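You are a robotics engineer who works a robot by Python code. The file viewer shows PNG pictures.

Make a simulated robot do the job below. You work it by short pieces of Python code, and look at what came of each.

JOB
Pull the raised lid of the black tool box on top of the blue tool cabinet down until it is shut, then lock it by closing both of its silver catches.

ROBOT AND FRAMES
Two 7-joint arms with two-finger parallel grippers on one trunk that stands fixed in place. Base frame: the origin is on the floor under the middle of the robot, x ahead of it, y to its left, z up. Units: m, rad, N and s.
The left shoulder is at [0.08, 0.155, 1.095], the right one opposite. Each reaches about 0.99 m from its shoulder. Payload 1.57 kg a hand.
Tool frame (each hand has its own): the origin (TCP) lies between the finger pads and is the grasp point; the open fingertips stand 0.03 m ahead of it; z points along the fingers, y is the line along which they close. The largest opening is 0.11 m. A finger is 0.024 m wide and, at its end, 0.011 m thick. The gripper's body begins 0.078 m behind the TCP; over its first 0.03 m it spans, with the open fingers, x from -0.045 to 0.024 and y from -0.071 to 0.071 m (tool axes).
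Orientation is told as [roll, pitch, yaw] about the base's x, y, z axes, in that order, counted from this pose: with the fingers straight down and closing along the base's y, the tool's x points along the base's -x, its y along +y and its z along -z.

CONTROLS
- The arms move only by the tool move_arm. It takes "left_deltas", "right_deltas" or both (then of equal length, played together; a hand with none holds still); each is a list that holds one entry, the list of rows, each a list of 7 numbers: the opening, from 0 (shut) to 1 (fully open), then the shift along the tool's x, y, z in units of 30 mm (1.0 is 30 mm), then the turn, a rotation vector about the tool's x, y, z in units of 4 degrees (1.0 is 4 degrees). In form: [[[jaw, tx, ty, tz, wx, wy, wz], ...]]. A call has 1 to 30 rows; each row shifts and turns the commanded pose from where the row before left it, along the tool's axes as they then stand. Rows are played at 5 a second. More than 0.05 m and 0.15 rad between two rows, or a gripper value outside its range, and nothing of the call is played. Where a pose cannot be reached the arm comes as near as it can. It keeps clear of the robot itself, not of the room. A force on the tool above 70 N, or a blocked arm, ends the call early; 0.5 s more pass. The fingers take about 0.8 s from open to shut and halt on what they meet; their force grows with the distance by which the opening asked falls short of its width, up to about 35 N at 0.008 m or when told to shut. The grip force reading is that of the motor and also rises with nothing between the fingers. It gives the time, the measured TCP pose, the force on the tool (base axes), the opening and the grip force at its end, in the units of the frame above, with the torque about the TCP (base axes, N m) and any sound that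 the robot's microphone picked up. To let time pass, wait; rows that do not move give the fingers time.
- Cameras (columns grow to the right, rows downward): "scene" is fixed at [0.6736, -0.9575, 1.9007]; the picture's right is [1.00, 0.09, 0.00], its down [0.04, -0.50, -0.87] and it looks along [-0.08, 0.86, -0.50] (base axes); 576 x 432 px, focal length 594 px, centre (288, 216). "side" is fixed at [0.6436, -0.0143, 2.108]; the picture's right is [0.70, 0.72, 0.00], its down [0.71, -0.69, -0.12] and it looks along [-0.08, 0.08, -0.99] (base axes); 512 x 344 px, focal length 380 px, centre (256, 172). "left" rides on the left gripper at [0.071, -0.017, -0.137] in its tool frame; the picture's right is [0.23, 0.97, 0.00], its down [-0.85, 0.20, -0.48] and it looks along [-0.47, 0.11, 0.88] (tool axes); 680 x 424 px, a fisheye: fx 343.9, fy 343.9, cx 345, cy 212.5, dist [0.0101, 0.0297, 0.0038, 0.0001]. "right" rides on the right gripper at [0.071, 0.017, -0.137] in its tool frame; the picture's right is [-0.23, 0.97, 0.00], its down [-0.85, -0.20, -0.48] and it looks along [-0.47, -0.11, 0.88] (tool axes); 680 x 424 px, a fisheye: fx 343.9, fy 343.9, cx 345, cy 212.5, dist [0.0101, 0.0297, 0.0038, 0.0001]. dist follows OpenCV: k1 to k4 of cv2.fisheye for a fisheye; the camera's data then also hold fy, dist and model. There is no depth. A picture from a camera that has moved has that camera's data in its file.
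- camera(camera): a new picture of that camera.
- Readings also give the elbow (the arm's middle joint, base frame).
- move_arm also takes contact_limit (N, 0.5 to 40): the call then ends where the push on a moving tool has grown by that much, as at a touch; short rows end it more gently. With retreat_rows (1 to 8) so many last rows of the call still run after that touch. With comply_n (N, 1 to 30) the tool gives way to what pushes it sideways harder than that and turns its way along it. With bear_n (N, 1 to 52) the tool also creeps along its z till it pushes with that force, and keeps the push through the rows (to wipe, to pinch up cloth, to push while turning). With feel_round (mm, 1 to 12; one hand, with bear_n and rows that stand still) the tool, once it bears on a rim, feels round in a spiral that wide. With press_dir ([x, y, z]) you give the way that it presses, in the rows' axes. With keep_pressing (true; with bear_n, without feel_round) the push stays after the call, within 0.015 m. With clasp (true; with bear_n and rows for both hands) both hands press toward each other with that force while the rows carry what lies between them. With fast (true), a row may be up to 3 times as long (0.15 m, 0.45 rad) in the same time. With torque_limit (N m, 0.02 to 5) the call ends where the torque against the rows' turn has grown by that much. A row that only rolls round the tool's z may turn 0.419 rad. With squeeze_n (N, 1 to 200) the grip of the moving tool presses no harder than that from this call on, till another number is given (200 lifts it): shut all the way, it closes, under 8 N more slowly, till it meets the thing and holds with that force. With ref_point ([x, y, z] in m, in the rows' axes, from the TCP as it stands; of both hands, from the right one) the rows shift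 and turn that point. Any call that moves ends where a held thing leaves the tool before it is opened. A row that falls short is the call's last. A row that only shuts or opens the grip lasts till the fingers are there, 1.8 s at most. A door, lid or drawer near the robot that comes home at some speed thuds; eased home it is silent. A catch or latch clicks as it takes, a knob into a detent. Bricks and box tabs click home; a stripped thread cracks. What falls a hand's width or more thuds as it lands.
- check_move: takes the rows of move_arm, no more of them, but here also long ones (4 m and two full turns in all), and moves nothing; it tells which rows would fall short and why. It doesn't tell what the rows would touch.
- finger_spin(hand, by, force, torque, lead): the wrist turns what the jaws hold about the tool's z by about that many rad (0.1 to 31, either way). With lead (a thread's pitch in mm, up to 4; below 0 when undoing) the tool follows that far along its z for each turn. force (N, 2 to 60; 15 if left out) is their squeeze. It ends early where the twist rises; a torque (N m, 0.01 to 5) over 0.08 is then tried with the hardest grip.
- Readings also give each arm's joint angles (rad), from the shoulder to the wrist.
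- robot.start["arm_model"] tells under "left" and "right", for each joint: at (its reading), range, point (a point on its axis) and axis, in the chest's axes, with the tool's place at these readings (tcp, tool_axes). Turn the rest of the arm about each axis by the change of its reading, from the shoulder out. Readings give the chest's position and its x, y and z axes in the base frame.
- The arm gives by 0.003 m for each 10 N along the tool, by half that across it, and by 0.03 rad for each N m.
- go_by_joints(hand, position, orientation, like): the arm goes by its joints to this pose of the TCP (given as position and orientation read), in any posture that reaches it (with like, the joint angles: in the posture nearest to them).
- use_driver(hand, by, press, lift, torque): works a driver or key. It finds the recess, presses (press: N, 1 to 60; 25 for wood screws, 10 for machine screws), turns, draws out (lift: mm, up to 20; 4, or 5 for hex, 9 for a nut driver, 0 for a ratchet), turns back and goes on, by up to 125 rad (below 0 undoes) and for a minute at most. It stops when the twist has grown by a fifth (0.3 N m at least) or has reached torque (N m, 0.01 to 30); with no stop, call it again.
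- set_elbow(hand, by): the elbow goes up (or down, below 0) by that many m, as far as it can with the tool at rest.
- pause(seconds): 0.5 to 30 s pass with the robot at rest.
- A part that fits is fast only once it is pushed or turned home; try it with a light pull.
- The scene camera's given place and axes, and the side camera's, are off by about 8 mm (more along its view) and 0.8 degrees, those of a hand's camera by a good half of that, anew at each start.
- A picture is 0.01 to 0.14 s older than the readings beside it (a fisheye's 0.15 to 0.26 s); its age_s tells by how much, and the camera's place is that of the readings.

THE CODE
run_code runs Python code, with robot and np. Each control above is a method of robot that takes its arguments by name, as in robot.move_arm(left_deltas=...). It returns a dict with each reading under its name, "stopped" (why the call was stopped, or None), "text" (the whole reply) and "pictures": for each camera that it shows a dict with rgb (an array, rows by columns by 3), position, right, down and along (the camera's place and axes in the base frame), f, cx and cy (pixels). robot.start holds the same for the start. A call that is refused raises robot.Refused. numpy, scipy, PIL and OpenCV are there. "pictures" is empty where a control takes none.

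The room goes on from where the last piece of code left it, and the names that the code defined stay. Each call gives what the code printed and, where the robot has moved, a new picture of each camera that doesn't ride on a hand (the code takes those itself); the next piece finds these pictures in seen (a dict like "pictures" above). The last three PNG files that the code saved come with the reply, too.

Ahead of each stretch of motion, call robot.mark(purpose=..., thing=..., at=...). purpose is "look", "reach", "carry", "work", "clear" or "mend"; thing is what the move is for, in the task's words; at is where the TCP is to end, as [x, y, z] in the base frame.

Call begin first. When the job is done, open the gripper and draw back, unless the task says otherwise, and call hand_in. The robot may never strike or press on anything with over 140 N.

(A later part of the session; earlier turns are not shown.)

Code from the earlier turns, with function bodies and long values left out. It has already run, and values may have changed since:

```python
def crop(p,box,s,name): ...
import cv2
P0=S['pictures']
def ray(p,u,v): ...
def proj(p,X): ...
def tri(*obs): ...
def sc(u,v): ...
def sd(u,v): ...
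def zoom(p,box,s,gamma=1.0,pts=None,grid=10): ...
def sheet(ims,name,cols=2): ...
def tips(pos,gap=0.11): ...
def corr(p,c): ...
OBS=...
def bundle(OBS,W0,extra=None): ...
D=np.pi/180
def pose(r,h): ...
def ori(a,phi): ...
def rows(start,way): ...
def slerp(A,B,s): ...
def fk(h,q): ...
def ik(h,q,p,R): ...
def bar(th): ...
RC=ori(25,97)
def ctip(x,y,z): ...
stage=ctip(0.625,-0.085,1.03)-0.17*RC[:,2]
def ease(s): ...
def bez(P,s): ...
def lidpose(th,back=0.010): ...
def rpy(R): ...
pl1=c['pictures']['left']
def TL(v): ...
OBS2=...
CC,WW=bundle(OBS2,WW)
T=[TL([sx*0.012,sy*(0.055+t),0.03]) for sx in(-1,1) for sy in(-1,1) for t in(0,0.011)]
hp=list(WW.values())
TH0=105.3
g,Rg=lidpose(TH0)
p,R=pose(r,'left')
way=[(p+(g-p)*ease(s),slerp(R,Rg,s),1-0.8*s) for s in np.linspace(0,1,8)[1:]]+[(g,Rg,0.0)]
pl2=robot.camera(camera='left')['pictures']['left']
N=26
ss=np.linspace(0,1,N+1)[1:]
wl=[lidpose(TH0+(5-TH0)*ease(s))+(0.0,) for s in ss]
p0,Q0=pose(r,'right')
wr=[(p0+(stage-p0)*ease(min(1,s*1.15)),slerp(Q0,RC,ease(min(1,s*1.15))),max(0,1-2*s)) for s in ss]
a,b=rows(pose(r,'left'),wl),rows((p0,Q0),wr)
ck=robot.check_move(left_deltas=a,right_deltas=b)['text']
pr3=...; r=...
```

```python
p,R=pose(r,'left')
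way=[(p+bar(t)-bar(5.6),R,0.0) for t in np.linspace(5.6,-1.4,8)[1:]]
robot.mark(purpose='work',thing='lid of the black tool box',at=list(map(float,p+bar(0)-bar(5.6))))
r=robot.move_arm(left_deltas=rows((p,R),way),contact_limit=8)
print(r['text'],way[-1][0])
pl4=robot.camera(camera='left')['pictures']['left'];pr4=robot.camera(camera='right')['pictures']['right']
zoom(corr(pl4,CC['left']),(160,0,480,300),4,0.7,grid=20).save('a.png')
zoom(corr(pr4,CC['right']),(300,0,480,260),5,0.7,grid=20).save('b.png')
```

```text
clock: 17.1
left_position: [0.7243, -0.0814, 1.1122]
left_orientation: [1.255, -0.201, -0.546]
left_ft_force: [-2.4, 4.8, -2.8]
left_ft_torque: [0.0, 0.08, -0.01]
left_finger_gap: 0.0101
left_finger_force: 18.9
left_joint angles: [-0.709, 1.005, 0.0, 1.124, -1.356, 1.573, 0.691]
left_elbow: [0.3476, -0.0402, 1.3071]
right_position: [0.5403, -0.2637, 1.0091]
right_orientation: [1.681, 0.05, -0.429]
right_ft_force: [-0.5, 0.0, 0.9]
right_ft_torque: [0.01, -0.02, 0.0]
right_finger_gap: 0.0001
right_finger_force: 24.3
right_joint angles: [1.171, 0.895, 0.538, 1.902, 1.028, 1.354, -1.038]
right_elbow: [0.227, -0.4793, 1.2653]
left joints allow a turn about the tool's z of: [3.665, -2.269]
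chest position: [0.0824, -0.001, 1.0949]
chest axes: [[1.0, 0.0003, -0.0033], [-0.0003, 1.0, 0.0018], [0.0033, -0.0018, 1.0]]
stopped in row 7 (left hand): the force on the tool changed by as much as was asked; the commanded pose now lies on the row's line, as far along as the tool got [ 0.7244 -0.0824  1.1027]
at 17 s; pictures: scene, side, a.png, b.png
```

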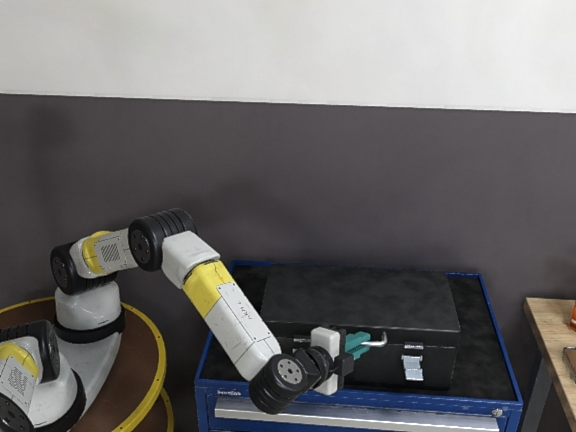

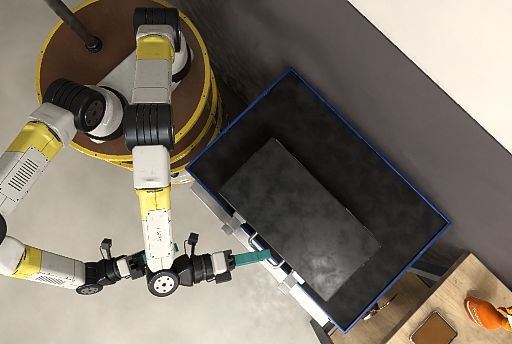

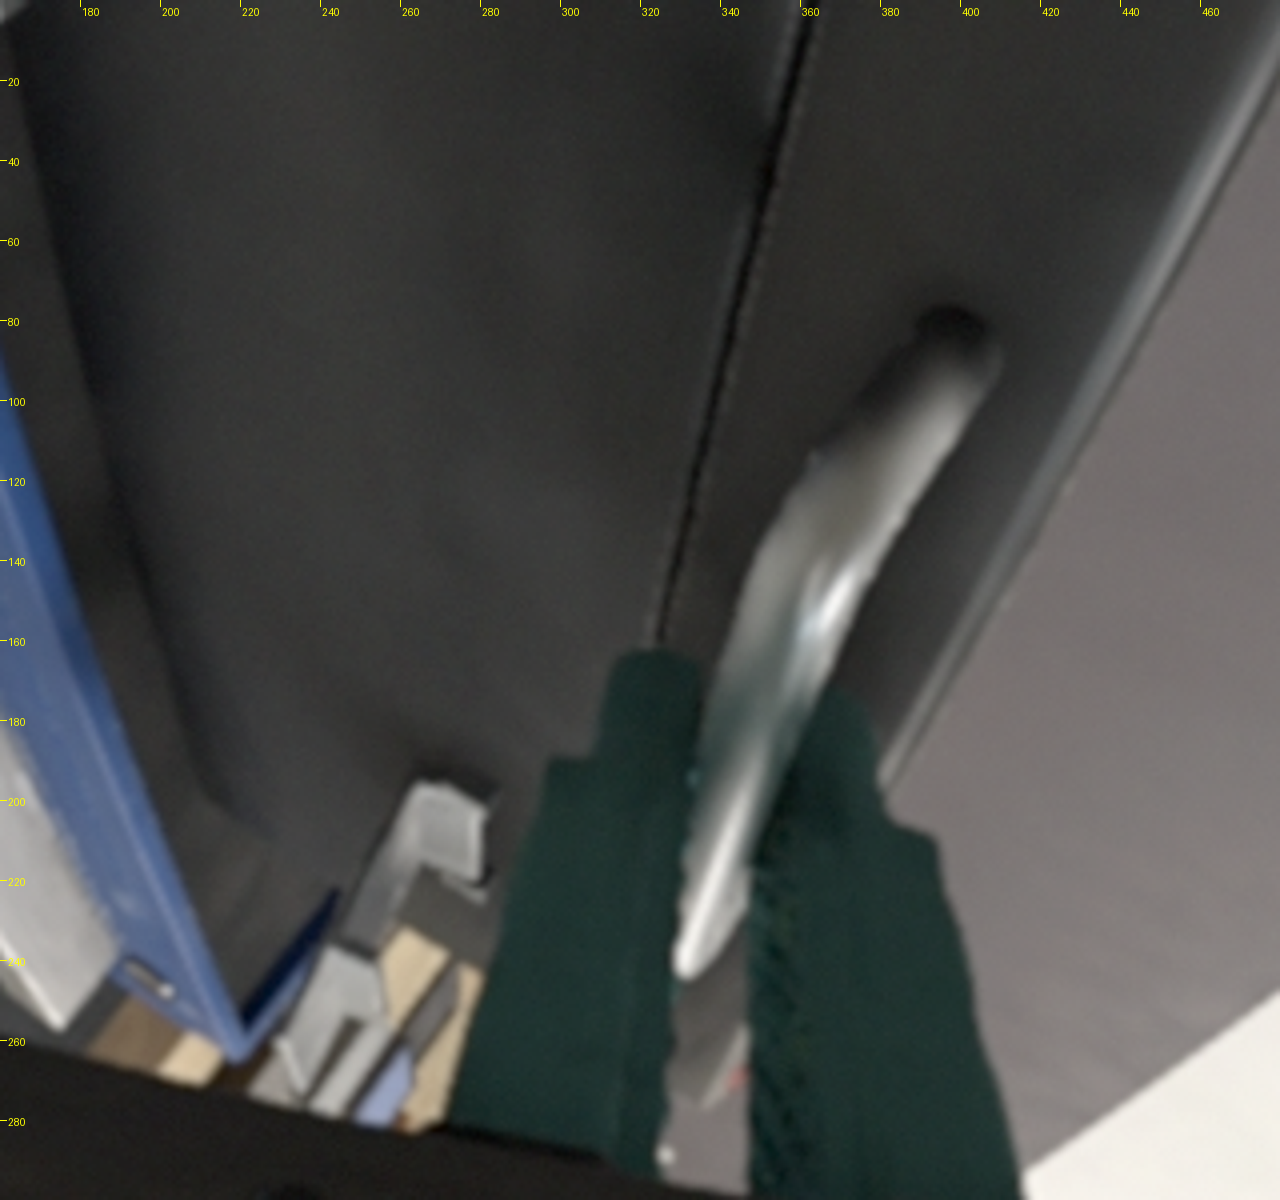

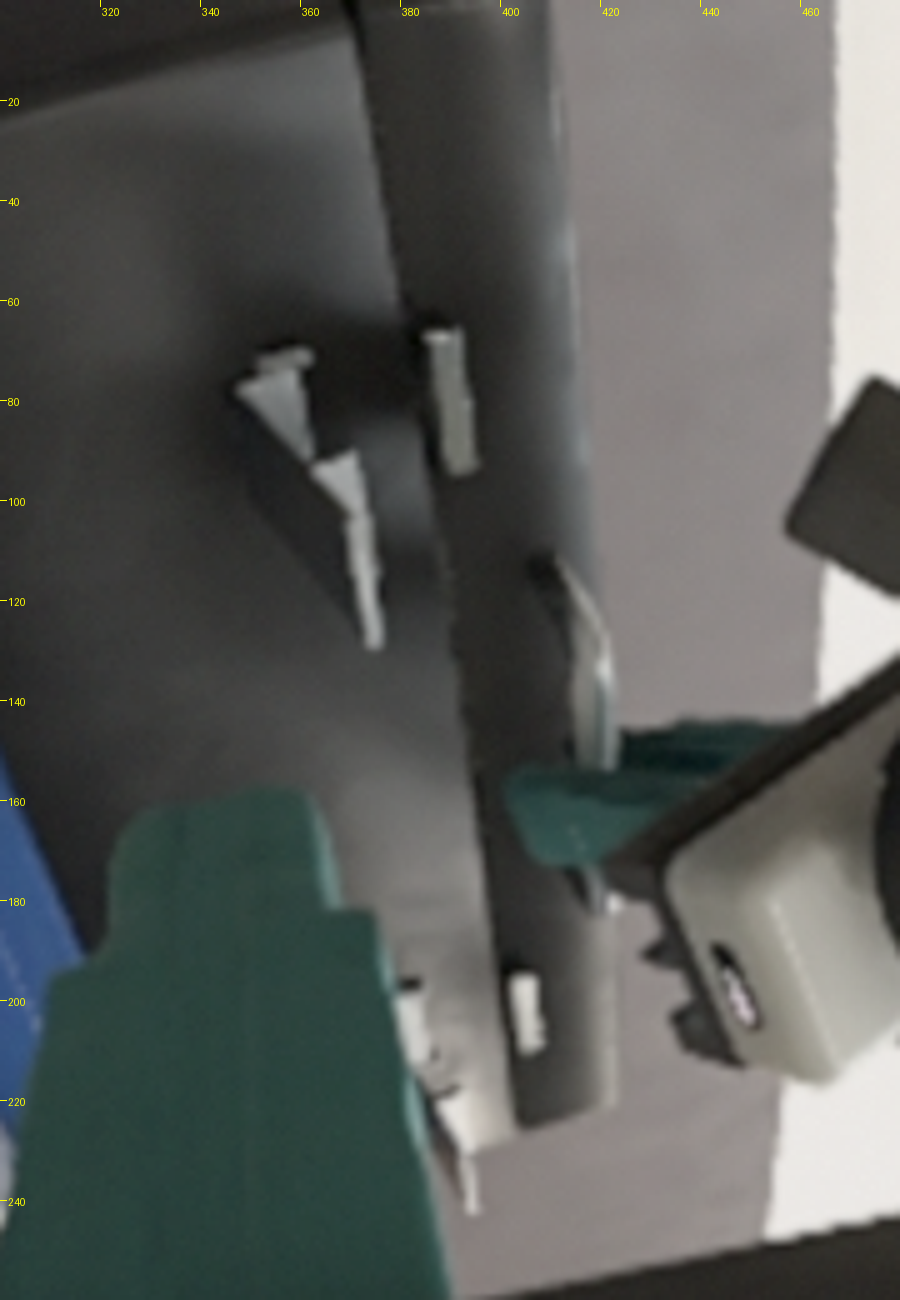

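```python
pR,RR=pose(r,'right')
OBS3=OBS2+[('right',pr4,'c1tipL',372,102.3,1.2),('right',pr4,'c1tipR',375.8,129.7,1.2),('right',pr4,'c1pivL',357.5,71,1.5),('right',pr4,'c2tipR',395,242.5,1.2),
('right',pr4,'rimFR',403.5,226,1.2),('right',pr4,'rimFL',369.5,5.5,1.5),('right',pr4,pR+RR@[0.0115,0,0.029],342.5,159.5,1.5),
('left',pl4,'c2tipL',232,260.5,1.5),('left',pl4,'c2pivL',279,199,2)]
CC,WW=bundle(OBS3,WW)
for k,v in CC.items():print(k,v)
for k,v in WW.items():
    if k[0] in 'cr':print(k,v)
def onx(p,u,v,x):
    o,d=ray(p,u,v);return o+d*(x-o[0])/d[0]
a=corr(pr4,CC['right']);b=corr(pl4,CC['left'])
for n,uv in dict(root=(347,77.5),lugtop=(359,74),nibbase=(362.5,93),nibtop=(371,90.5),tiplo=(369,103),tiphi=(373.5,102),keeplo=(385,67),keephi=(392,66)).items():print(n,onx(a,*uv,WW['c1tipL'][0]))
for n,uv in dict(root=(263.5,196),lugtop=(281,201),nibbase=(242,236),nibtop=(254,239),tiplo=(229,260),tiphi=(234,261)).items():print(n,onx(b,*uv,WW['c2tipL'][0]))
sheet([zoom(a,(335,55,405,135),10,0.8,pts=WW.values()),zoom(b,(220,190,290,280),10,0.8,pts=WW.values())],'a.png')
```

```text
rms 0.5543451476266013
scene [-0.0023 -0.0023 -0.0054 -0.0021 -0.0033 -0.0049]
side [ 0.0026 -0.0001 -0.0041 -0.0047  0.0003  0.0053]
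left [ 0.0032 -0.0024  0.0051  0.0017 -0.009  -0.0022]
right [-0.0004  0.0028 -0.0061 -0.0002 -0.0042  0.0001]
rimFL [ 0.5365 -0.0328  1.0825]
rimFR [ 0.9294 -0.0335  1.0824]
rimBL [0.5349 0.1684 1.0825]
rimBR [0.9275 0.1692 1.0825]
c1pivL [ 0.6026 -0.0419  1.0545]
c1pivR [ 0.6421 -0.0409  1.0545]
c1tipL [ 0.6059 -0.1002  1.0536]
c1tipR [ 0.6383 -0.0996  1.0525]
c2pivL [ 0.8239 -0.0416  1.0546]
c2pivR [ 0.8635 -0.0404  1.0545]
c2tipL [ 0.827  -0.1012  1.0537]
c2tipR [ 0.8589 -0.1004  1.0518]
cabBL [0.3957 0.3837 0.9659]
cabBR [1.0693 0.3862 0.9659]
cabFL [ 0.3971 -0.0649  0.9659]
root [ 0.6059 -0.0438  1.0421]
lugtop [ 0.6059 -0.0437  1.0555]
nibbase [ 0.6059 -0.081   1.0497]
nibtop [ 0.6059 -0.0808  1.0586]
tiplo [ 0.6059 -0.1004  1.0511]
tiphi [ 0.6059 -0.1008  1.0555]
keeplo [ 0.6059 -0.0439  1.0848]
keephi [ 0.6059 -0.0456  1.0922]
root [ 0.827  -0.0465  1.0435]
lugtop [ 0.827  -0.0424  1.0574]
nibbase [ 0.827  -0.0831  1.0499]
nibtop [ 0.827  -0.0801  1.0586]
tiplo [ 0.827  -0.1036  1.053 ]
tiphi [ 0.827  -0.1021  1.0564]
at 17 s; pictures: a.png
```

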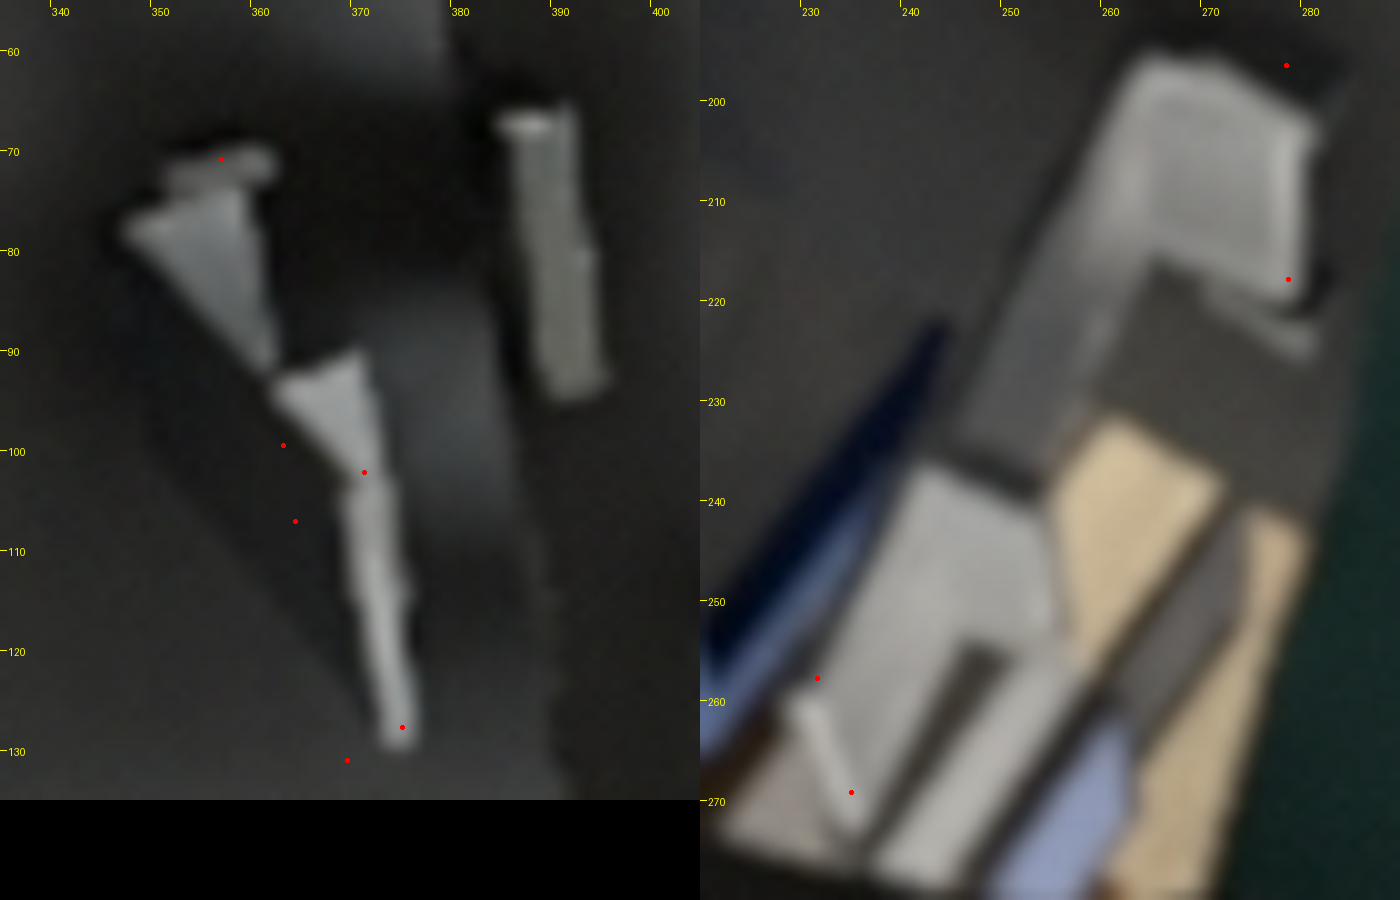

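```python
def shift(p,q,box):
    a=cv2.cvtColor(np.asarray(p['rgb']).astype(np.uint8),cv2.COLOR_RGB2GRAY);b=cv2.cvtColor(np.asarray(q['rgb']).astype(np.uint8),cv2.COLOR_RGB2GRAY)
    x0,y0,x1,y1=box;m=8;s=8
    t=cv2.resize(a[y0:y1,x0:x1],None,fx=s,fy=s,interpolation=cv2.INTER_CUBIC);i=cv2.resize(b[y0-m:y1+m,x0-m:x1+m],None,fx=s,fy=s,interpolation=cv2.INTER_CUBIC)
    c=cv2.matchTemplate(i,t,cv2.TM_CCOEFF_NORMED);_,v,_,l=cv2.minMaxLoc(c);return np.array(l)/s-m,v
print(shift(P0['scene'],seen['scene'],(398,351,428,382)),shift(P0['scene'],seen['scene'],(480,390,530,420)),shift(pr3,pr4,(340,65,378,135)))
sheet([zoom(P0['scene'],(390,330,470,400),8,0.6),zoom(seen['scene'],(390,330,470,400),8,0.6),zoom(P0['side'],(215,200,315,300),6),zoom(seen['side'],(215,200,315,300),6)],'a.png')
seen4=seen
```

```text
(array([-0.375,  2.125]), 0.9815444946289062) (array([0., 0.]), 0.9994101524353027) (array([-0.25 ,  2.375]), 0.9301414489746094)
at 17 s; pictures: a.png
```

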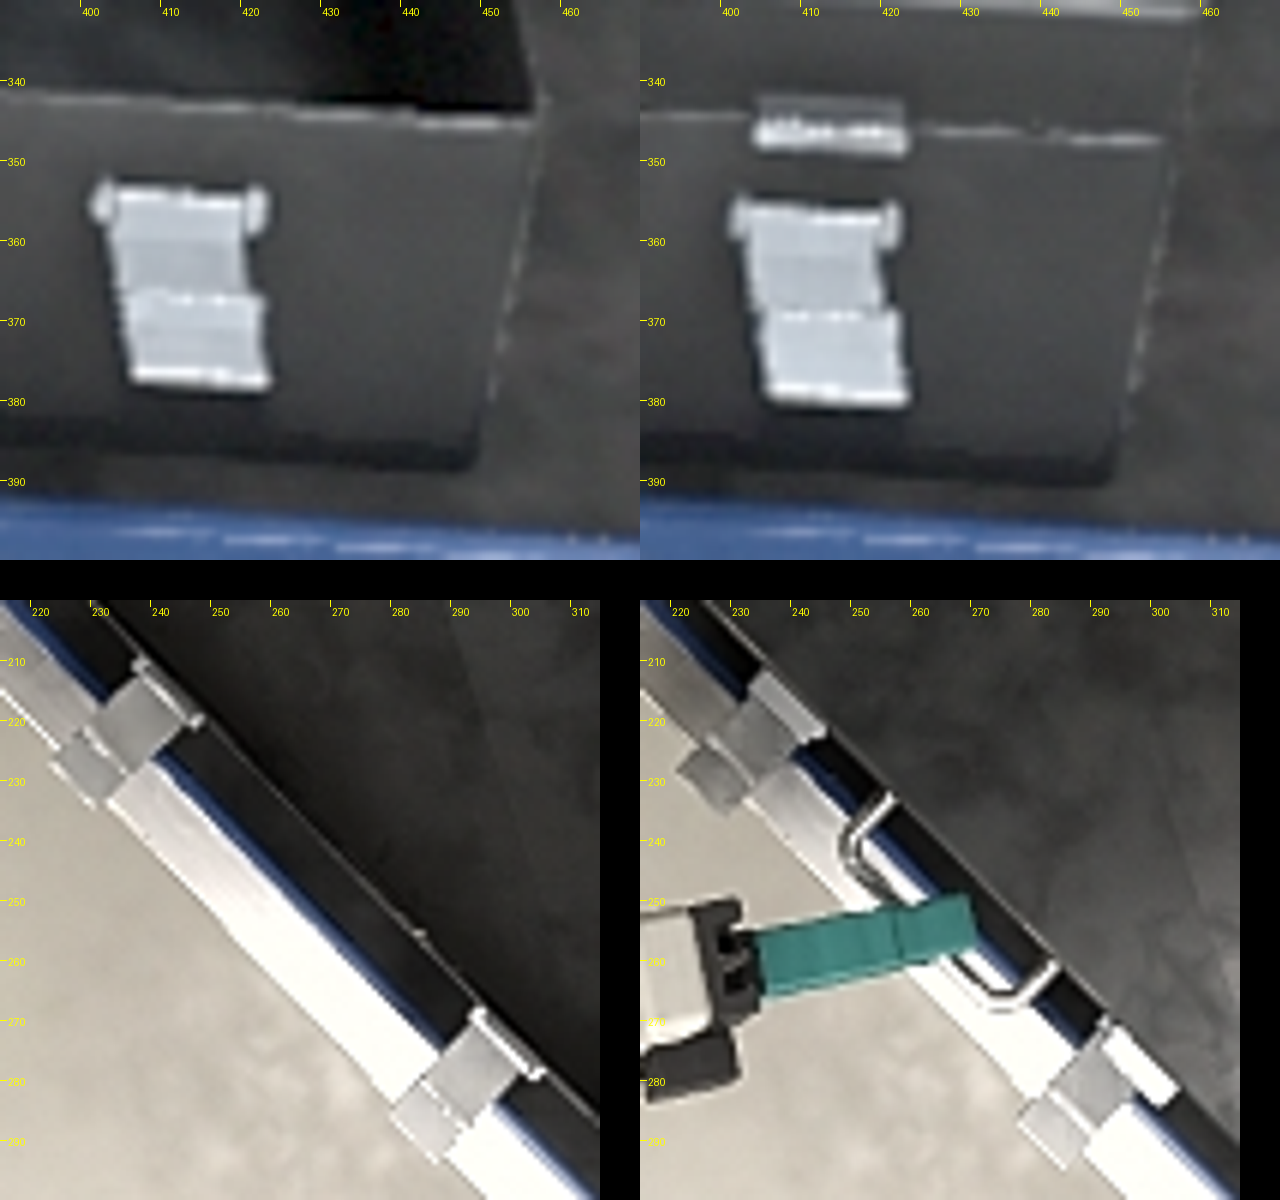

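```python
s4,d4=seen4['scene'],seen4['side']
OBS3=OBS2+[('right',pr4,'n_c1tipL',372,102.3,1.2),('right',pr4,'n_c1tipR',375.8,129.7,1.2),('right',pr4,'n_c1pivL',357.5,71,1.5),('right',pr4,'n_c2tipR',395,242.5,1.2),
('right',pr4,'n_rimFR',403.5,226,1.2),('right',pr4,'n_rimFL',369.5,5.5,1.5),('right',pr4,pR+RR@[0.0115,0,0.029],342.5,159.5,1.5),
('left',pl4,'n_c2tipL',232,260.5,1.5),
('scene',s4,'n_c2tipL',406.5-.375,377+2.125,0.7),('scene',s4,'n_c2tipR',423.5-.375,378+2.125,0.7),('scene',s4,'n_rimFR',457.75-.3,345+2.1,0.7),
('side',d4,'n_c1tipL',221.5,228,1),('side',d4,'n_c2tipL',278.3,286.3,1),('side',d4,'n_c2tipR',286,294.5,1)]
NN=['c1tipL','c1tipR','c1pivL','c1pivR','c2tipL','c2tipR','c2pivL','c2pivR','rimFR','rimFL']
W3=dict(WW);W3.update({'n_'+k:WW[k].copy() for k in NN});W3['move']=np.zeros(3)
def extra(X):
    o=[];m=X['move']
    for k in NN:
        v=X[k]-[0.73,-0.04,0];o+=list((X['n_'+k]-X[k]-[m[0]-m[2]*v[1],m[1]+m[2]*v[0],0])/0.0004)
    return o
CC,W3=bundle(OBS3,W3,extra)
for k,v in CC.items():print(k,v)
for k,v in W3.items():
    if k[0] in 'nm':print(k,v)
a=corr(pr4,CC['right']);b=corr(pl4,CC['left'])
for n,uv in dict(root=(347,77.5),lugtop=(359,74),nibbase=(362.5,93),nibtop=(371,90.5),tiplo=(369,103),tiphi=(373.5,102),keeplo=(385,67),keephi=(392,66)).items():print(n,onx(a,*uv,W3['n_c1tipL'][0]))
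for n,uv in dict(root=(263.5,196),lugtop=(281,201),nibbase=(242,236),nibtop=(254,239),tiplo=(229,260),tiphi=(234,261)).items():print(n,onx(b,*uv,W3['n_c2tipL'][0]))
print('lid top FR',tri((corr(s4,CC['scene']),459.5,332),(corr(d4,CC['side']),330,300),(a,423,221)))
p,R=pose(r,'left');tip0=p+0.03*R[:,2];RH=ori(22,15)
def fingerpts(p,R,gap):
    o=[]
    for sy in(-1,1):
        for z in np.linspace(-0.05,0.03,17):
            for x in(-.012,0,.012):
                for t in(0,0.0055,0.011 if z>0.004 else 0.016): o.append([x,sy*(gap/2+t),z])
    return p+np.array(o)@R.T
N=16
wayH=[(p,R,0.22)]
for s in np.linspace(0,1,N+1)[1:]:
    e=ease(s);Q=slerp(R,RH,ease(np.clip((s-0.15)/0.8,0,1)))
    t=bez([tip0,tip0+[0,-0.085,0.028],[0.735,-0.125,1.195],[0.73,0.0,1.20],[0.73,0.005,1.137]],e)
    wayH.append((t-0.03*Q[:,2],Q,0.22 if s<0.45 else 0.0))
for q,Q,j in wayH:
    F=fingerpts(q,Q,0.024)
    db=np.hypot(F[:,1]+0.0735,F[:,2]-1.106).min()-0.005
    dl=np.hypot(np.maximum(0,-0.036-F[:,1]),np.maximum(0,F[:,2]-1.125)).min()
    print(q+0.03*Q[:,2],round(db,4),round(dl,4))
print(robot.check_move(left_deltas=rows((p,R),wayH))['text'],np.abs(np.array(rows((p,R),wayH)[0])).max(0))
```

```text
rms 0.4324335732063589
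scene [-0.0037 -0.0005  0.0009  0.0004 -0.0033 -0.0067]
side [ 0.0011  0.0014 -0.0015 -0.0011  0.0022  0.0033]
left [ 0.0025 -0.0022  0.0043  0.0019 -0.0053 -0.0007]
right [ 0.0002  0.0031 -0.0049  0.0012 -0.0005 -0.0002]
n_c1tipL [ 0.604  -0.105   1.0545]
n_c1tipR [ 0.6365 -0.1045  1.0534]
n_c1pivL [ 0.6005 -0.0474  1.0555]
n_c1pivR [ 0.6401 -0.0462  1.0554]
n_c2tipL [ 0.8242 -0.1033  1.0546]
n_c2tipR [ 0.8559 -0.1031  1.0536]
n_c2pivL [ 0.8208 -0.0443  1.0554]
n_c2pivR [ 0.8605 -0.0434  1.0554]
n_rimFR [ 0.9261 -0.0362  1.0837]
n_rimFL [ 0.5349 -0.0393  1.0836]
move [-0.0008 -0.0072  0.0077]
root [ 0.604  -0.0484  1.0435]
lugtop [ 0.604  -0.0482  1.0567]
nibbase [ 0.604  -0.085   1.0509]
nibtop [ 0.604  -0.0848  1.0596]
tiplo [ 0.604  -0.1041  1.0522]
tiphi [ 0.604  -0.1045  1.0565]
keeplo [ 0.604  -0.0483  1.0855]
keephi [ 0.604  -0.05    1.0928]
root [ 0.8242 -0.0477  1.0447]
lugtop [ 0.8242 -0.0436  1.0584]
nibbase [ 0.8242 -0.084   1.0508]
nibtop [ 0.8242 -0.0809  1.0595]
tiplo [ 0.8242 -0.1042  1.0539]
tiphi [ 0.8242 -0.1028  1.0573]
lid top FR (array([ 0.9285, -0.031 ,  1.1193]), [np.float64(0.0026071967385266786), np.float64(0.0041774672184809805), np.float64(0.004956141834463638)])
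[ 0.7407 -0.058   1.1031] 0.0041 0.0075
[ 0.7407 -0.0617  1.1044] 0.0043 0.0113
[ 0.7406 -0.0715  1.1083] 0.0042 0.0211
[ 0.7404 -0.0841  1.115 ] 0.0051 0.0347
[ 0.74   -0.0961  1.1244] 0.017 0.0484
[ 0.7392 -0.1041  1.1362] 0.0296 0.0594
[ 0.7381 -0.1055  1.1489] 0.0387 0.0656
[ 0.7367 -0.0993  1.1611] 0.0432 0.0663
[ 0.7352 -0.0859  1.1709] 0.0453 0.0631
[ 0.7337 -0.0675  1.1768] 0.0474 0.0543
[ 0.7324 -0.047   1.1779] 0.0507 0.0446
[ 0.7314 -0.0277  1.1742] 0.0549 0.0352
[ 0.7307 -0.0124  1.1666] 0.0581 0.0281
[ 0.7302 -0.0023  1.1568] 0.0592 0.0199
[0.7301 0.0029 1.1471] 0.0583 0.0113
[0.73   0.0047 1.1398] 0.0568 0.0045
[0.73  0.005 1.137] 0.0561 0.0017
every row is in reach [0.22   0.2598 0.6605 0.4173 1.3903 0.3014 0.7242]
at 17 s; pictures: scene, side
```

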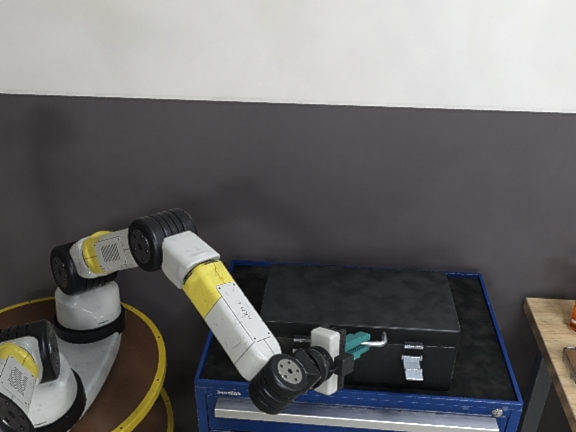

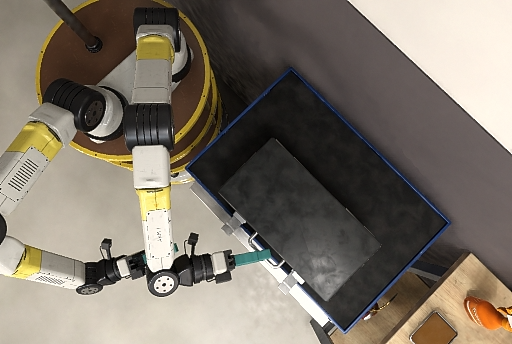

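```python
wayH=[(q+[0,0,0.002*i/N],Q,j) for i,(q,Q,j) in enumerate(wayH)]
robot.mark(purpose='reach',thing='top of the tool box lid, to hold it shut',at=list(map(float,wayH[-1][0])))
r=robot.move_arm(left_deltas=rows(pose(r,'left'),wayH))
def brief(r):
    for l in r['text'].split('\n'):
        if not l.startswith(('chest','left_elbow','right_elbow','left joints','right joints')):print(l)
brief(r)
if r['stopped'] is None:
    p,R=pose(r,'left')
    robot.mark(purpose='work',thing='lid of the tool box (press it shut and hold it)',at=list(map(float,p-[0,0,0.007])))
    r=robot.move_arm(left_deltas=[[[0,0,0,0,0,0,0]]*2],bear_n=18,press_dir=list(map(float,R.T@[0,0,-1])),keep_pressing=True)
    print();brief(r)
pr5=robot.camera(camera='right')['pictures']['right']
zoom(corr(pr5,CC['right']),(300,0,480,260),5,0.7,grid=20,pts=[v for k,v in W3.items() if k[0]=='n']).save('b.png')
```

```text
clock: 22.6
left_position: [0.7191, -0.0015, 1.1648]
left_orientation: [0.275, -0.37, -0.101]
left_ft_force: [1.0, 0.0, -0.1]
left_ft_torque: [0.01, 0.02, -0.01]
left_finger_gap: 0.0001
left_finger_force: 0.0
left_joint angles: [-0.258, 0.62, 0.312, 1.218, -0.761, 1.246, 0.644]
right_position: [0.5402, -0.264, 1.0092]
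right_orientation: [1.681, 0.05, -0.429]
right_ft_force: [0.8, 0.1, -0.1]
right_ft_torque: [0.01, -0.01, 0.01]
right_finger_gap: 0.0001
right_finger_force: 24.2
right_joint angles: [1.171, 0.897, 0.538, 1.901, 1.028, 1.356, -1.038]

clock: 23.4
left_position: [0.7187, -0.002, 1.1559]
left_orientation: [0.272, -0.373, -0.102]
left_ft_force: [0.3, -0.5, 6.8]
left_mean force: [-0.06, -0.12, 2.45]
left_still pressing with: 18
left_ft_torque: [-0.06, 0.01, 0.03]
left_finger_gap: 0.0001
left_finger_force: 0.1
left_joint angles: [-0.257, 0.621, 0.307, 1.241, -0.766, 1.22, 0.658]
right_position: [0.5399, -0.2641, 1.0093]
right_orientation: [1.681, 0.05, -0.429]
right_ft_force: [-1.0, -0.4, -0.7]
right_mean force: [-0.02, -0.23, -0.01]
right_ft_torque: [-0.01, -0.02, 0.01]
right_finger_gap: 0.0001
right_finger_force: 24.3
right_joint angles: [1.171, 0.897, 0.538, 1.901, 1.028, 1.354, -1.038]
at 23 s; pictures: scene, side, b.png
```

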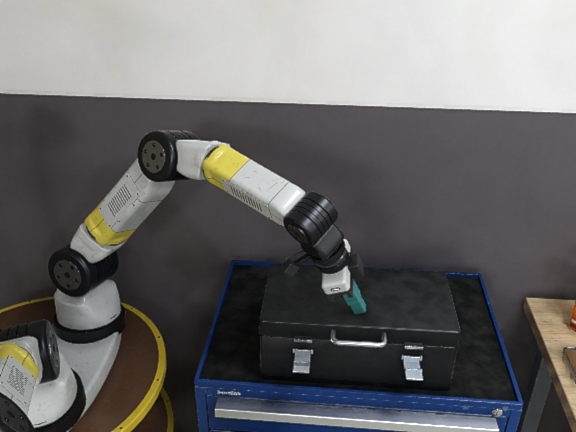

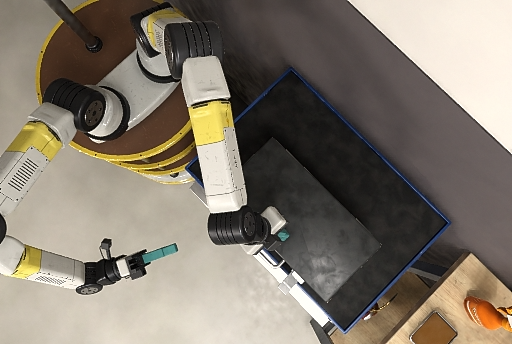

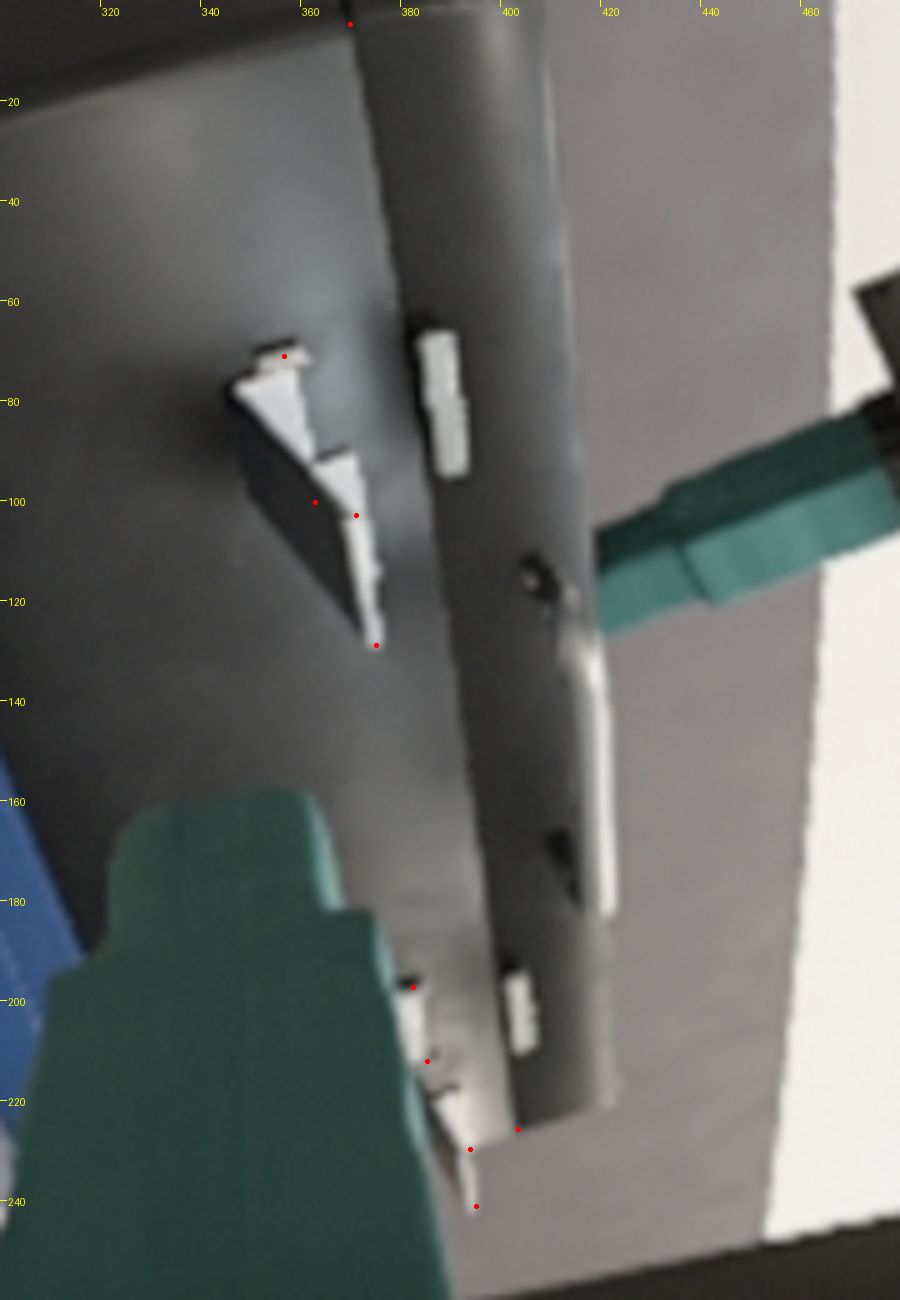

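```python
CORN=np.array([0.011,0.0098,0.029])
def cpt(x,py,b,rr=0.044):
    b*=D
    return np.array([x,py-rr*np.cos(b)-0.012*np.sin(b),1.0553+rr*np.sin(b)-0.012*np.cos(b)])
def cw(c): return (np.array(c)-RC@CORN,RC,0.0)
def corner(r):
    p,R=pose(r,'right');return p+R@CORN
X1,Y1=0.617,-0.0468
c0=corner(r);c1=cpt(X1,Y1,7)
path=[bez([c0,[0.60,-0.125,1.02],c1-[0,0,0.03],c1],s) for s in [0.03,0.1,0.2,0.33,0.47,0.61,0.75,0.88,1.0]]+[cpt(X1,Y1,b) for b in (18,29,40,51,61,68)]
print(np.array(path))
robot.mark(purpose='work',thing='near silver catch of the tool box',at=list(map(float,cw(cpt(X1,Y1,90))[0])))
r=robot.move_arm(right_deltas=rows(pose(r,'right'),[cw(c) for c in path]))
brief(r);print(corner(r))
pr6=robot.camera(camera='right')['pictures']['right']
zoom(corr(pr6,CC['right']),(180,60,460,300),4,0.7,grid=20,pts=[v for k,v in W3.items() if k[0]=='n']+[corner(r)]).save('b.png')
```

```text
[[ 0.5471 -0.2249  1.0225]
 [ 0.5582 -0.2039  1.022 ]
 [ 0.5721 -0.1777  1.0215]
 [ 0.5869 -0.1495  1.0216]
 [ 0.5991 -0.1263  1.023 ]
 [ 0.6078 -0.1096  1.0261]
 [ 0.6134 -0.0988  1.0316]
 [ 0.6162 -0.0934  1.0393]
 [ 0.617  -0.0919  1.0488]
 [ 0.617  -0.0924  1.0575]
 [ 0.617  -0.0911  1.0661]
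 [ 0.617  -0.0882  1.0744]
 [ 0.617  -0.0838  1.0819]
 [ 0.617  -0.0786  1.088 ]
 [ 0.617  -0.0744  1.0916]]
clock: 26.6
left_position: [0.7186, -0.0022, 1.1558]
left_orientation: [0.274, -0.378, -0.101]
left_ft_force: [-0.7, -0.7, 16.7]
left_still pressing with: 18
left_ft_torque: [-0.01, 0.01, 0.0]
left_finger_gap: 0.0001
left_finger_force: 0.0
left_joint angles: [-0.258, 0.621, 0.305, 1.243, -0.768, 1.218, 0.663]
right_position: [0.615, -0.1032, 1.0791]
right_orientation: [1.684, 0.05, -0.437]
right_ft_force: [0.1, 0.4, -0.1]
right_ft_torque: [-0.03, 0.0, 0.01]
right_finger_gap: 0.0001
right_finger_force: 24.0
right_joint angles: [0.944, 0.833, 0.735, 2.018, 1.356, 1.059, -1.105]
[ 0.6174 -0.0737  1.0926]
at 27 s; pictures: scene, side, b.png
```

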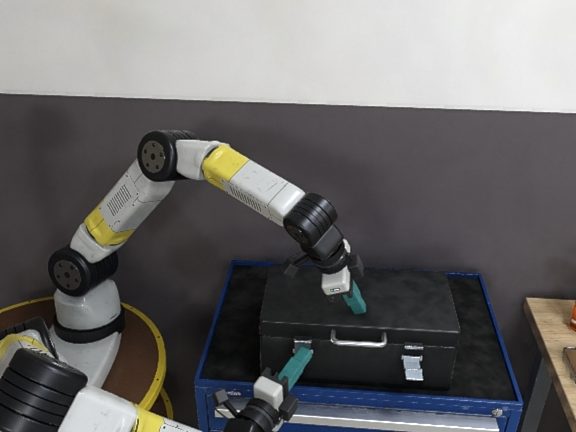

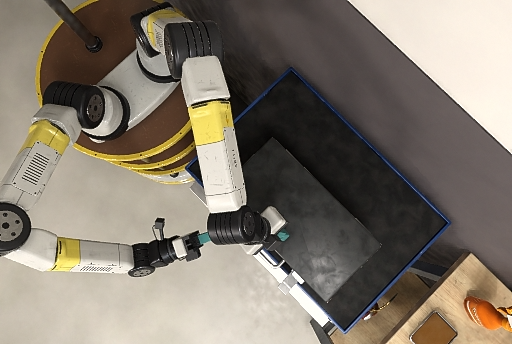

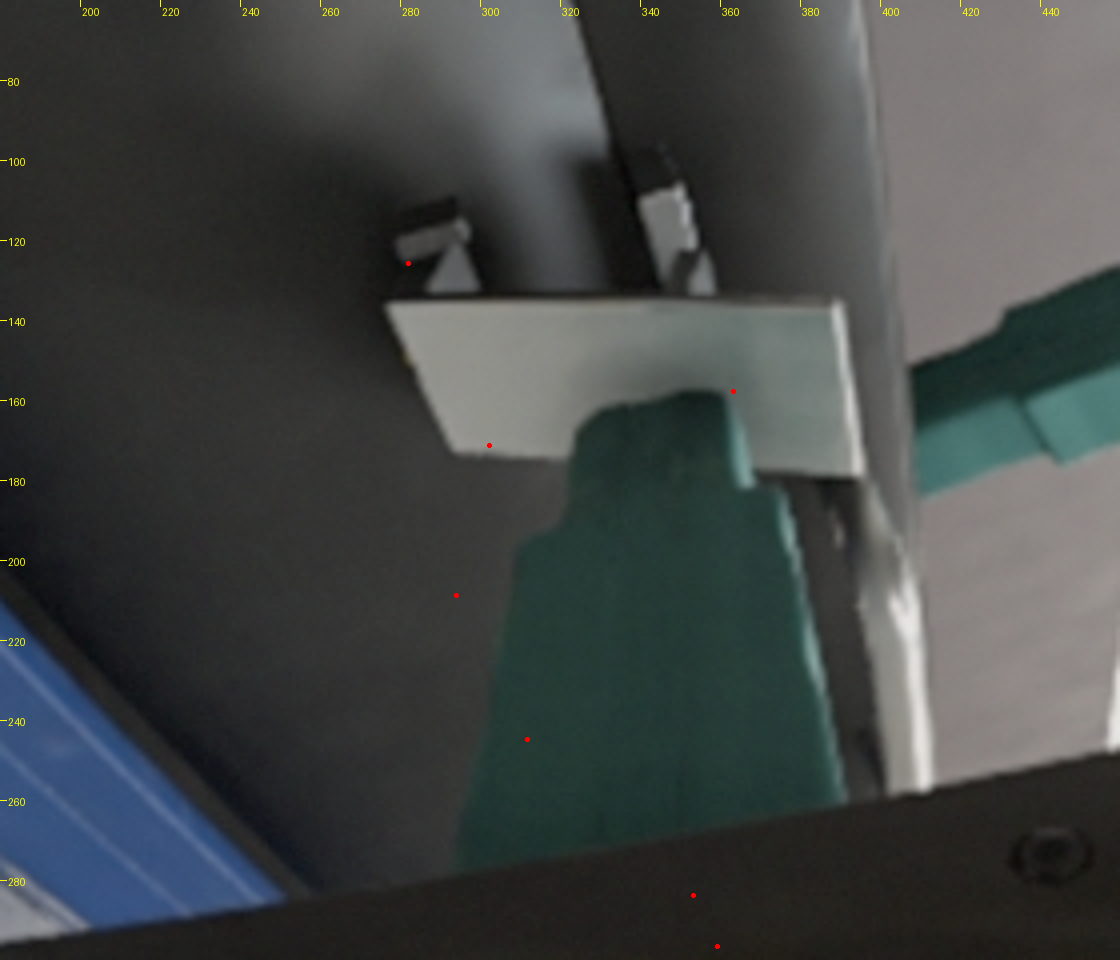

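```python
path=[[X1,-0.068,1.0965],[X1,-0.063,1.099],[X1,-0.059,1.1005],[X1,-0.056,1.101],[X1,-0.053,1.101],[X1,-0.050,1.101],[X1,-0.048,1.101]]
r=robot.move_arm(right_deltas=rows(pose(r,'right'),[cw(c) for c in path]),contact_limit=12)
brief(r);print(corner(r))
pr7=robot.camera(camera='right')['pictures']['right']
zoom(corr(pr7,CC['right']),(180,60,460,300),4,0.7,grid=20,pts=[v for k,v in W3.items() if k[0]=='n']+[corner(r)]).save('b.png')
```

```text
clock: 28.5
left_position: [0.7193, 0.0015, 1.1553]
left_orientation: [0.282, -0.378, -0.102]
left_ft_force: [0.3, 4.2, 16.8]
left_still pressing with: 18
left_ft_torque: [0.21, -0.04, -0.03]
left_finger_gap: 0.0001
left_finger_force: 0.1
left_joint angles: [-0.26, 0.621, 0.302, 1.246, -0.775, 1.218, 0.665]
right_position: [0.613, -0.0856, 1.0849]
right_orientation: [1.682, 0.052, -0.431]
right_ft_force: [-0.2, -0.3, -0.5]
right_ft_torque: [-0.02, -0.01, 0.0]
right_finger_gap: 0.0001
right_finger_force: 24.7
right_joint angles: [0.929, 0.817, 0.754, 2.04, 1.391, 1.037, -1.119]
heard: click
stopped in row 7 (right hand): the force on the tool changed by as much as was asked; the commanded pose now lies on the row's line, as far along as the tool got
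[ 0.6152 -0.0561  1.0984]
at 29 s; pictures: scene, side, b.png
```

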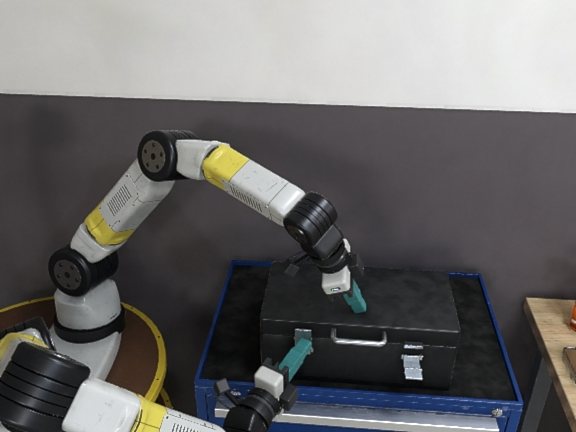

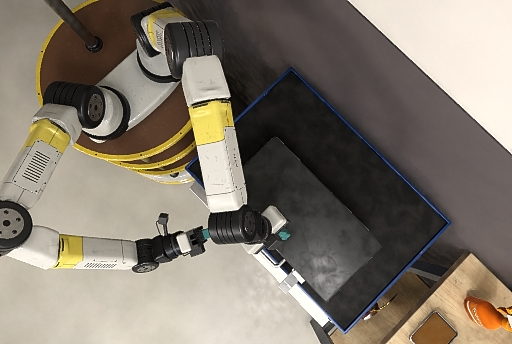

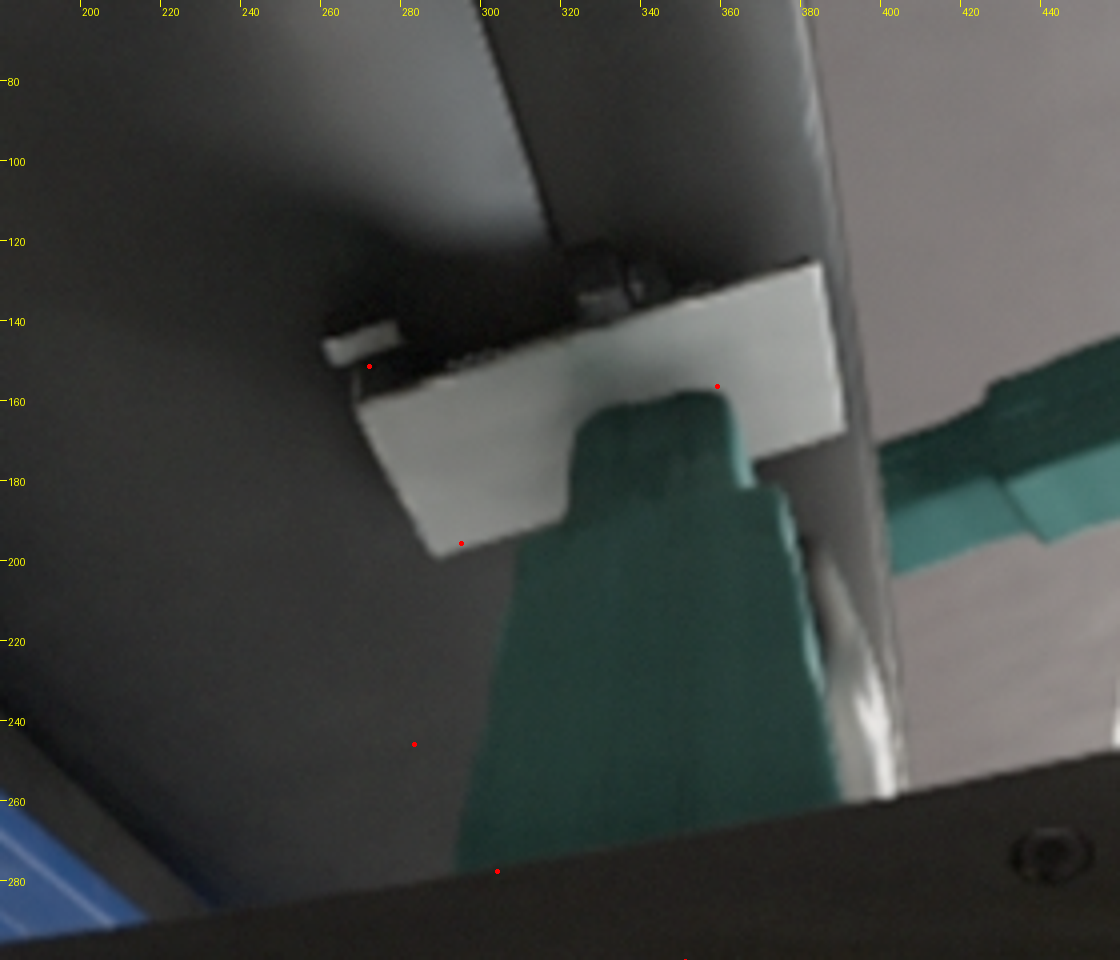

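```python
a=corr(pr7,CC['right'])
u=onx(a,269.5,161,0.603);v=onx(a,385,125.5,0.603);print(u,v,np.degrees(np.arctan2(v[2]-u[2],u[1]-v[1])),'ear',onx(a,270,145.5,0.600))
a=corr(pr6,CC['right'])
u=onx(a,277,135.5,0.603);v=onx(a,389,135.5,0.603);print(u,v,np.degrees(np.arctan2(v[2]-u[2],u[1]-v[1])),'ear',onx(a,288,119.5,0.600))
print(shift(P0['scene'],seen['scene'],(398,351,428,382)),shift(seen4['side'],seen['side'],(278,270,306,296)))
```

```text
[ 0.603  -0.0511  1.0527] [ 0.603  -0.0519  1.1156] 89.19960826554582 ear [ 0.6    -0.0425  1.0547]
[ 0.603  -0.051   1.0512] [ 0.603  -0.0783  1.1072] 63.97863580919726 ear [ 0.6    -0.0439  1.0594]
(array([-0.75 ,  1.375]), 0.9755085706710815) (array([ 0.25, -0.5 ]), 0.9513030648231506)
at 29 s; pictures: none, as the robot has not moved
```

```python
X2,Y2=0.836,-0.0425
c0=corner(r);c1=cpt(X2,Y2,7)
B=[c0,c0+[0.0,-0.045,-0.012],[0.66,-0.10,1.02],[0.80,-0.09,1.02],c1-[0,0,0.035],c1]
path=[bez(B,s) for s in [0.05,0.13,0.22,0.31,0.40,0.48,0.56,0.64,0.73,0.82,0.91,1.0]]+[cpt(X2,Y2,b) for b in (18,29,40,51,61,68)]
for c in path[:12]:
    F=fingerpts(*cw(c)[:2],0)
    db=np.sqrt((F[:,1]+0.072)**2+(F[:,2]-1.105)**2+np.maximum(0,np.abs(F[:,0]-0.73)-0.05)**2).min()-0.005
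    dc=np.sqrt(np.maximum(0,np.abs(F[:,0]-0.839)-0.016)**2+np.maximum(0,-0.101-F[:,1])**2+np.maximum(0,1.048-F[:,2])**2).min()
    print(c,round(db,3),round(dc,3))
    assert db>0.012
rw=rows(pose(r,'right'),[cw(c) for c in path])
ck=robot.check_move(right_deltas=rw)['text'];print(ck);assert 'every row' in ck
robot.mark(purpose='work',thing='far silver catch of the tool box',at=list(map(float,cw(cpt(X2,Y2,90))[0])))
r=robot.move_arm(right_deltas=rw)
brief(r);print(corner(r))
pr8=robot.camera(camera='right')['pictures']['right']
zoom(corr(pr8,CC['right']),(180,60,460,300),4,0.7,grid=20,pts=[corner(r)]).save('b.png')
```

```text
[ 0.6164 -0.0662  1.0942] 0.039 0.185
[ 0.6236 -0.0783  1.0838] 0.039 0.178
[ 0.6396 -0.087   1.0696] 0.042 0.162
[ 0.6632 -0.0917  1.0555] 0.049 0.139
[ 0.6925 -0.0935  1.0431] 0.059 0.109
[ 0.7211 -0.0935  1.0345] 0.067 0.082
[ 0.7499 -0.0926  1.0285] 0.073 0.055
[ 0.7769 -0.0913  1.0252] 0.075 0.034
[ 0.8027 -0.0898  1.025 ] 0.078 0.023
[ 0.8217 -0.0886  1.0284] 0.082 0.018
[ 0.8327 -0.0879  1.036 ] 0.082 0.011
[ 0.836  -0.0876  1.0488] 0.074 0.0
every row is in reach
clock: 32.5
left_position: [0.7194, 0.0015, 1.1553]
left_orientation: [0.282, -0.378, -0.102]
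left_ft_force: [-0.2, 4.5, 16.9]
left_still pressing with: 18
left_ft_torque: [0.18, -0.02, -0.03]
left_finger_gap: 0.0001
left_finger_force: 0.0
left_joint angles: [-0.26, 0.618, 0.302, 1.248, -0.773, 1.218, 0.665]
right_position: [0.8357, -0.1009, 1.0783]
right_orientation: [1.682, 0.05, -0.433]
right_ft_force: [0.9, -0.8, 0.5]
right_ft_torque: [0.01, 0.02, 0.0]
right_finger_gap: 0.0001
right_finger_force: 24.3
right_joint angles: [0.543, 1.155, 0.613, 1.103, 1.166, 1.103, -0.576]
[ 0.838  -0.0714  1.0918]
at 33 s; pictures: scene, side, b.png
```

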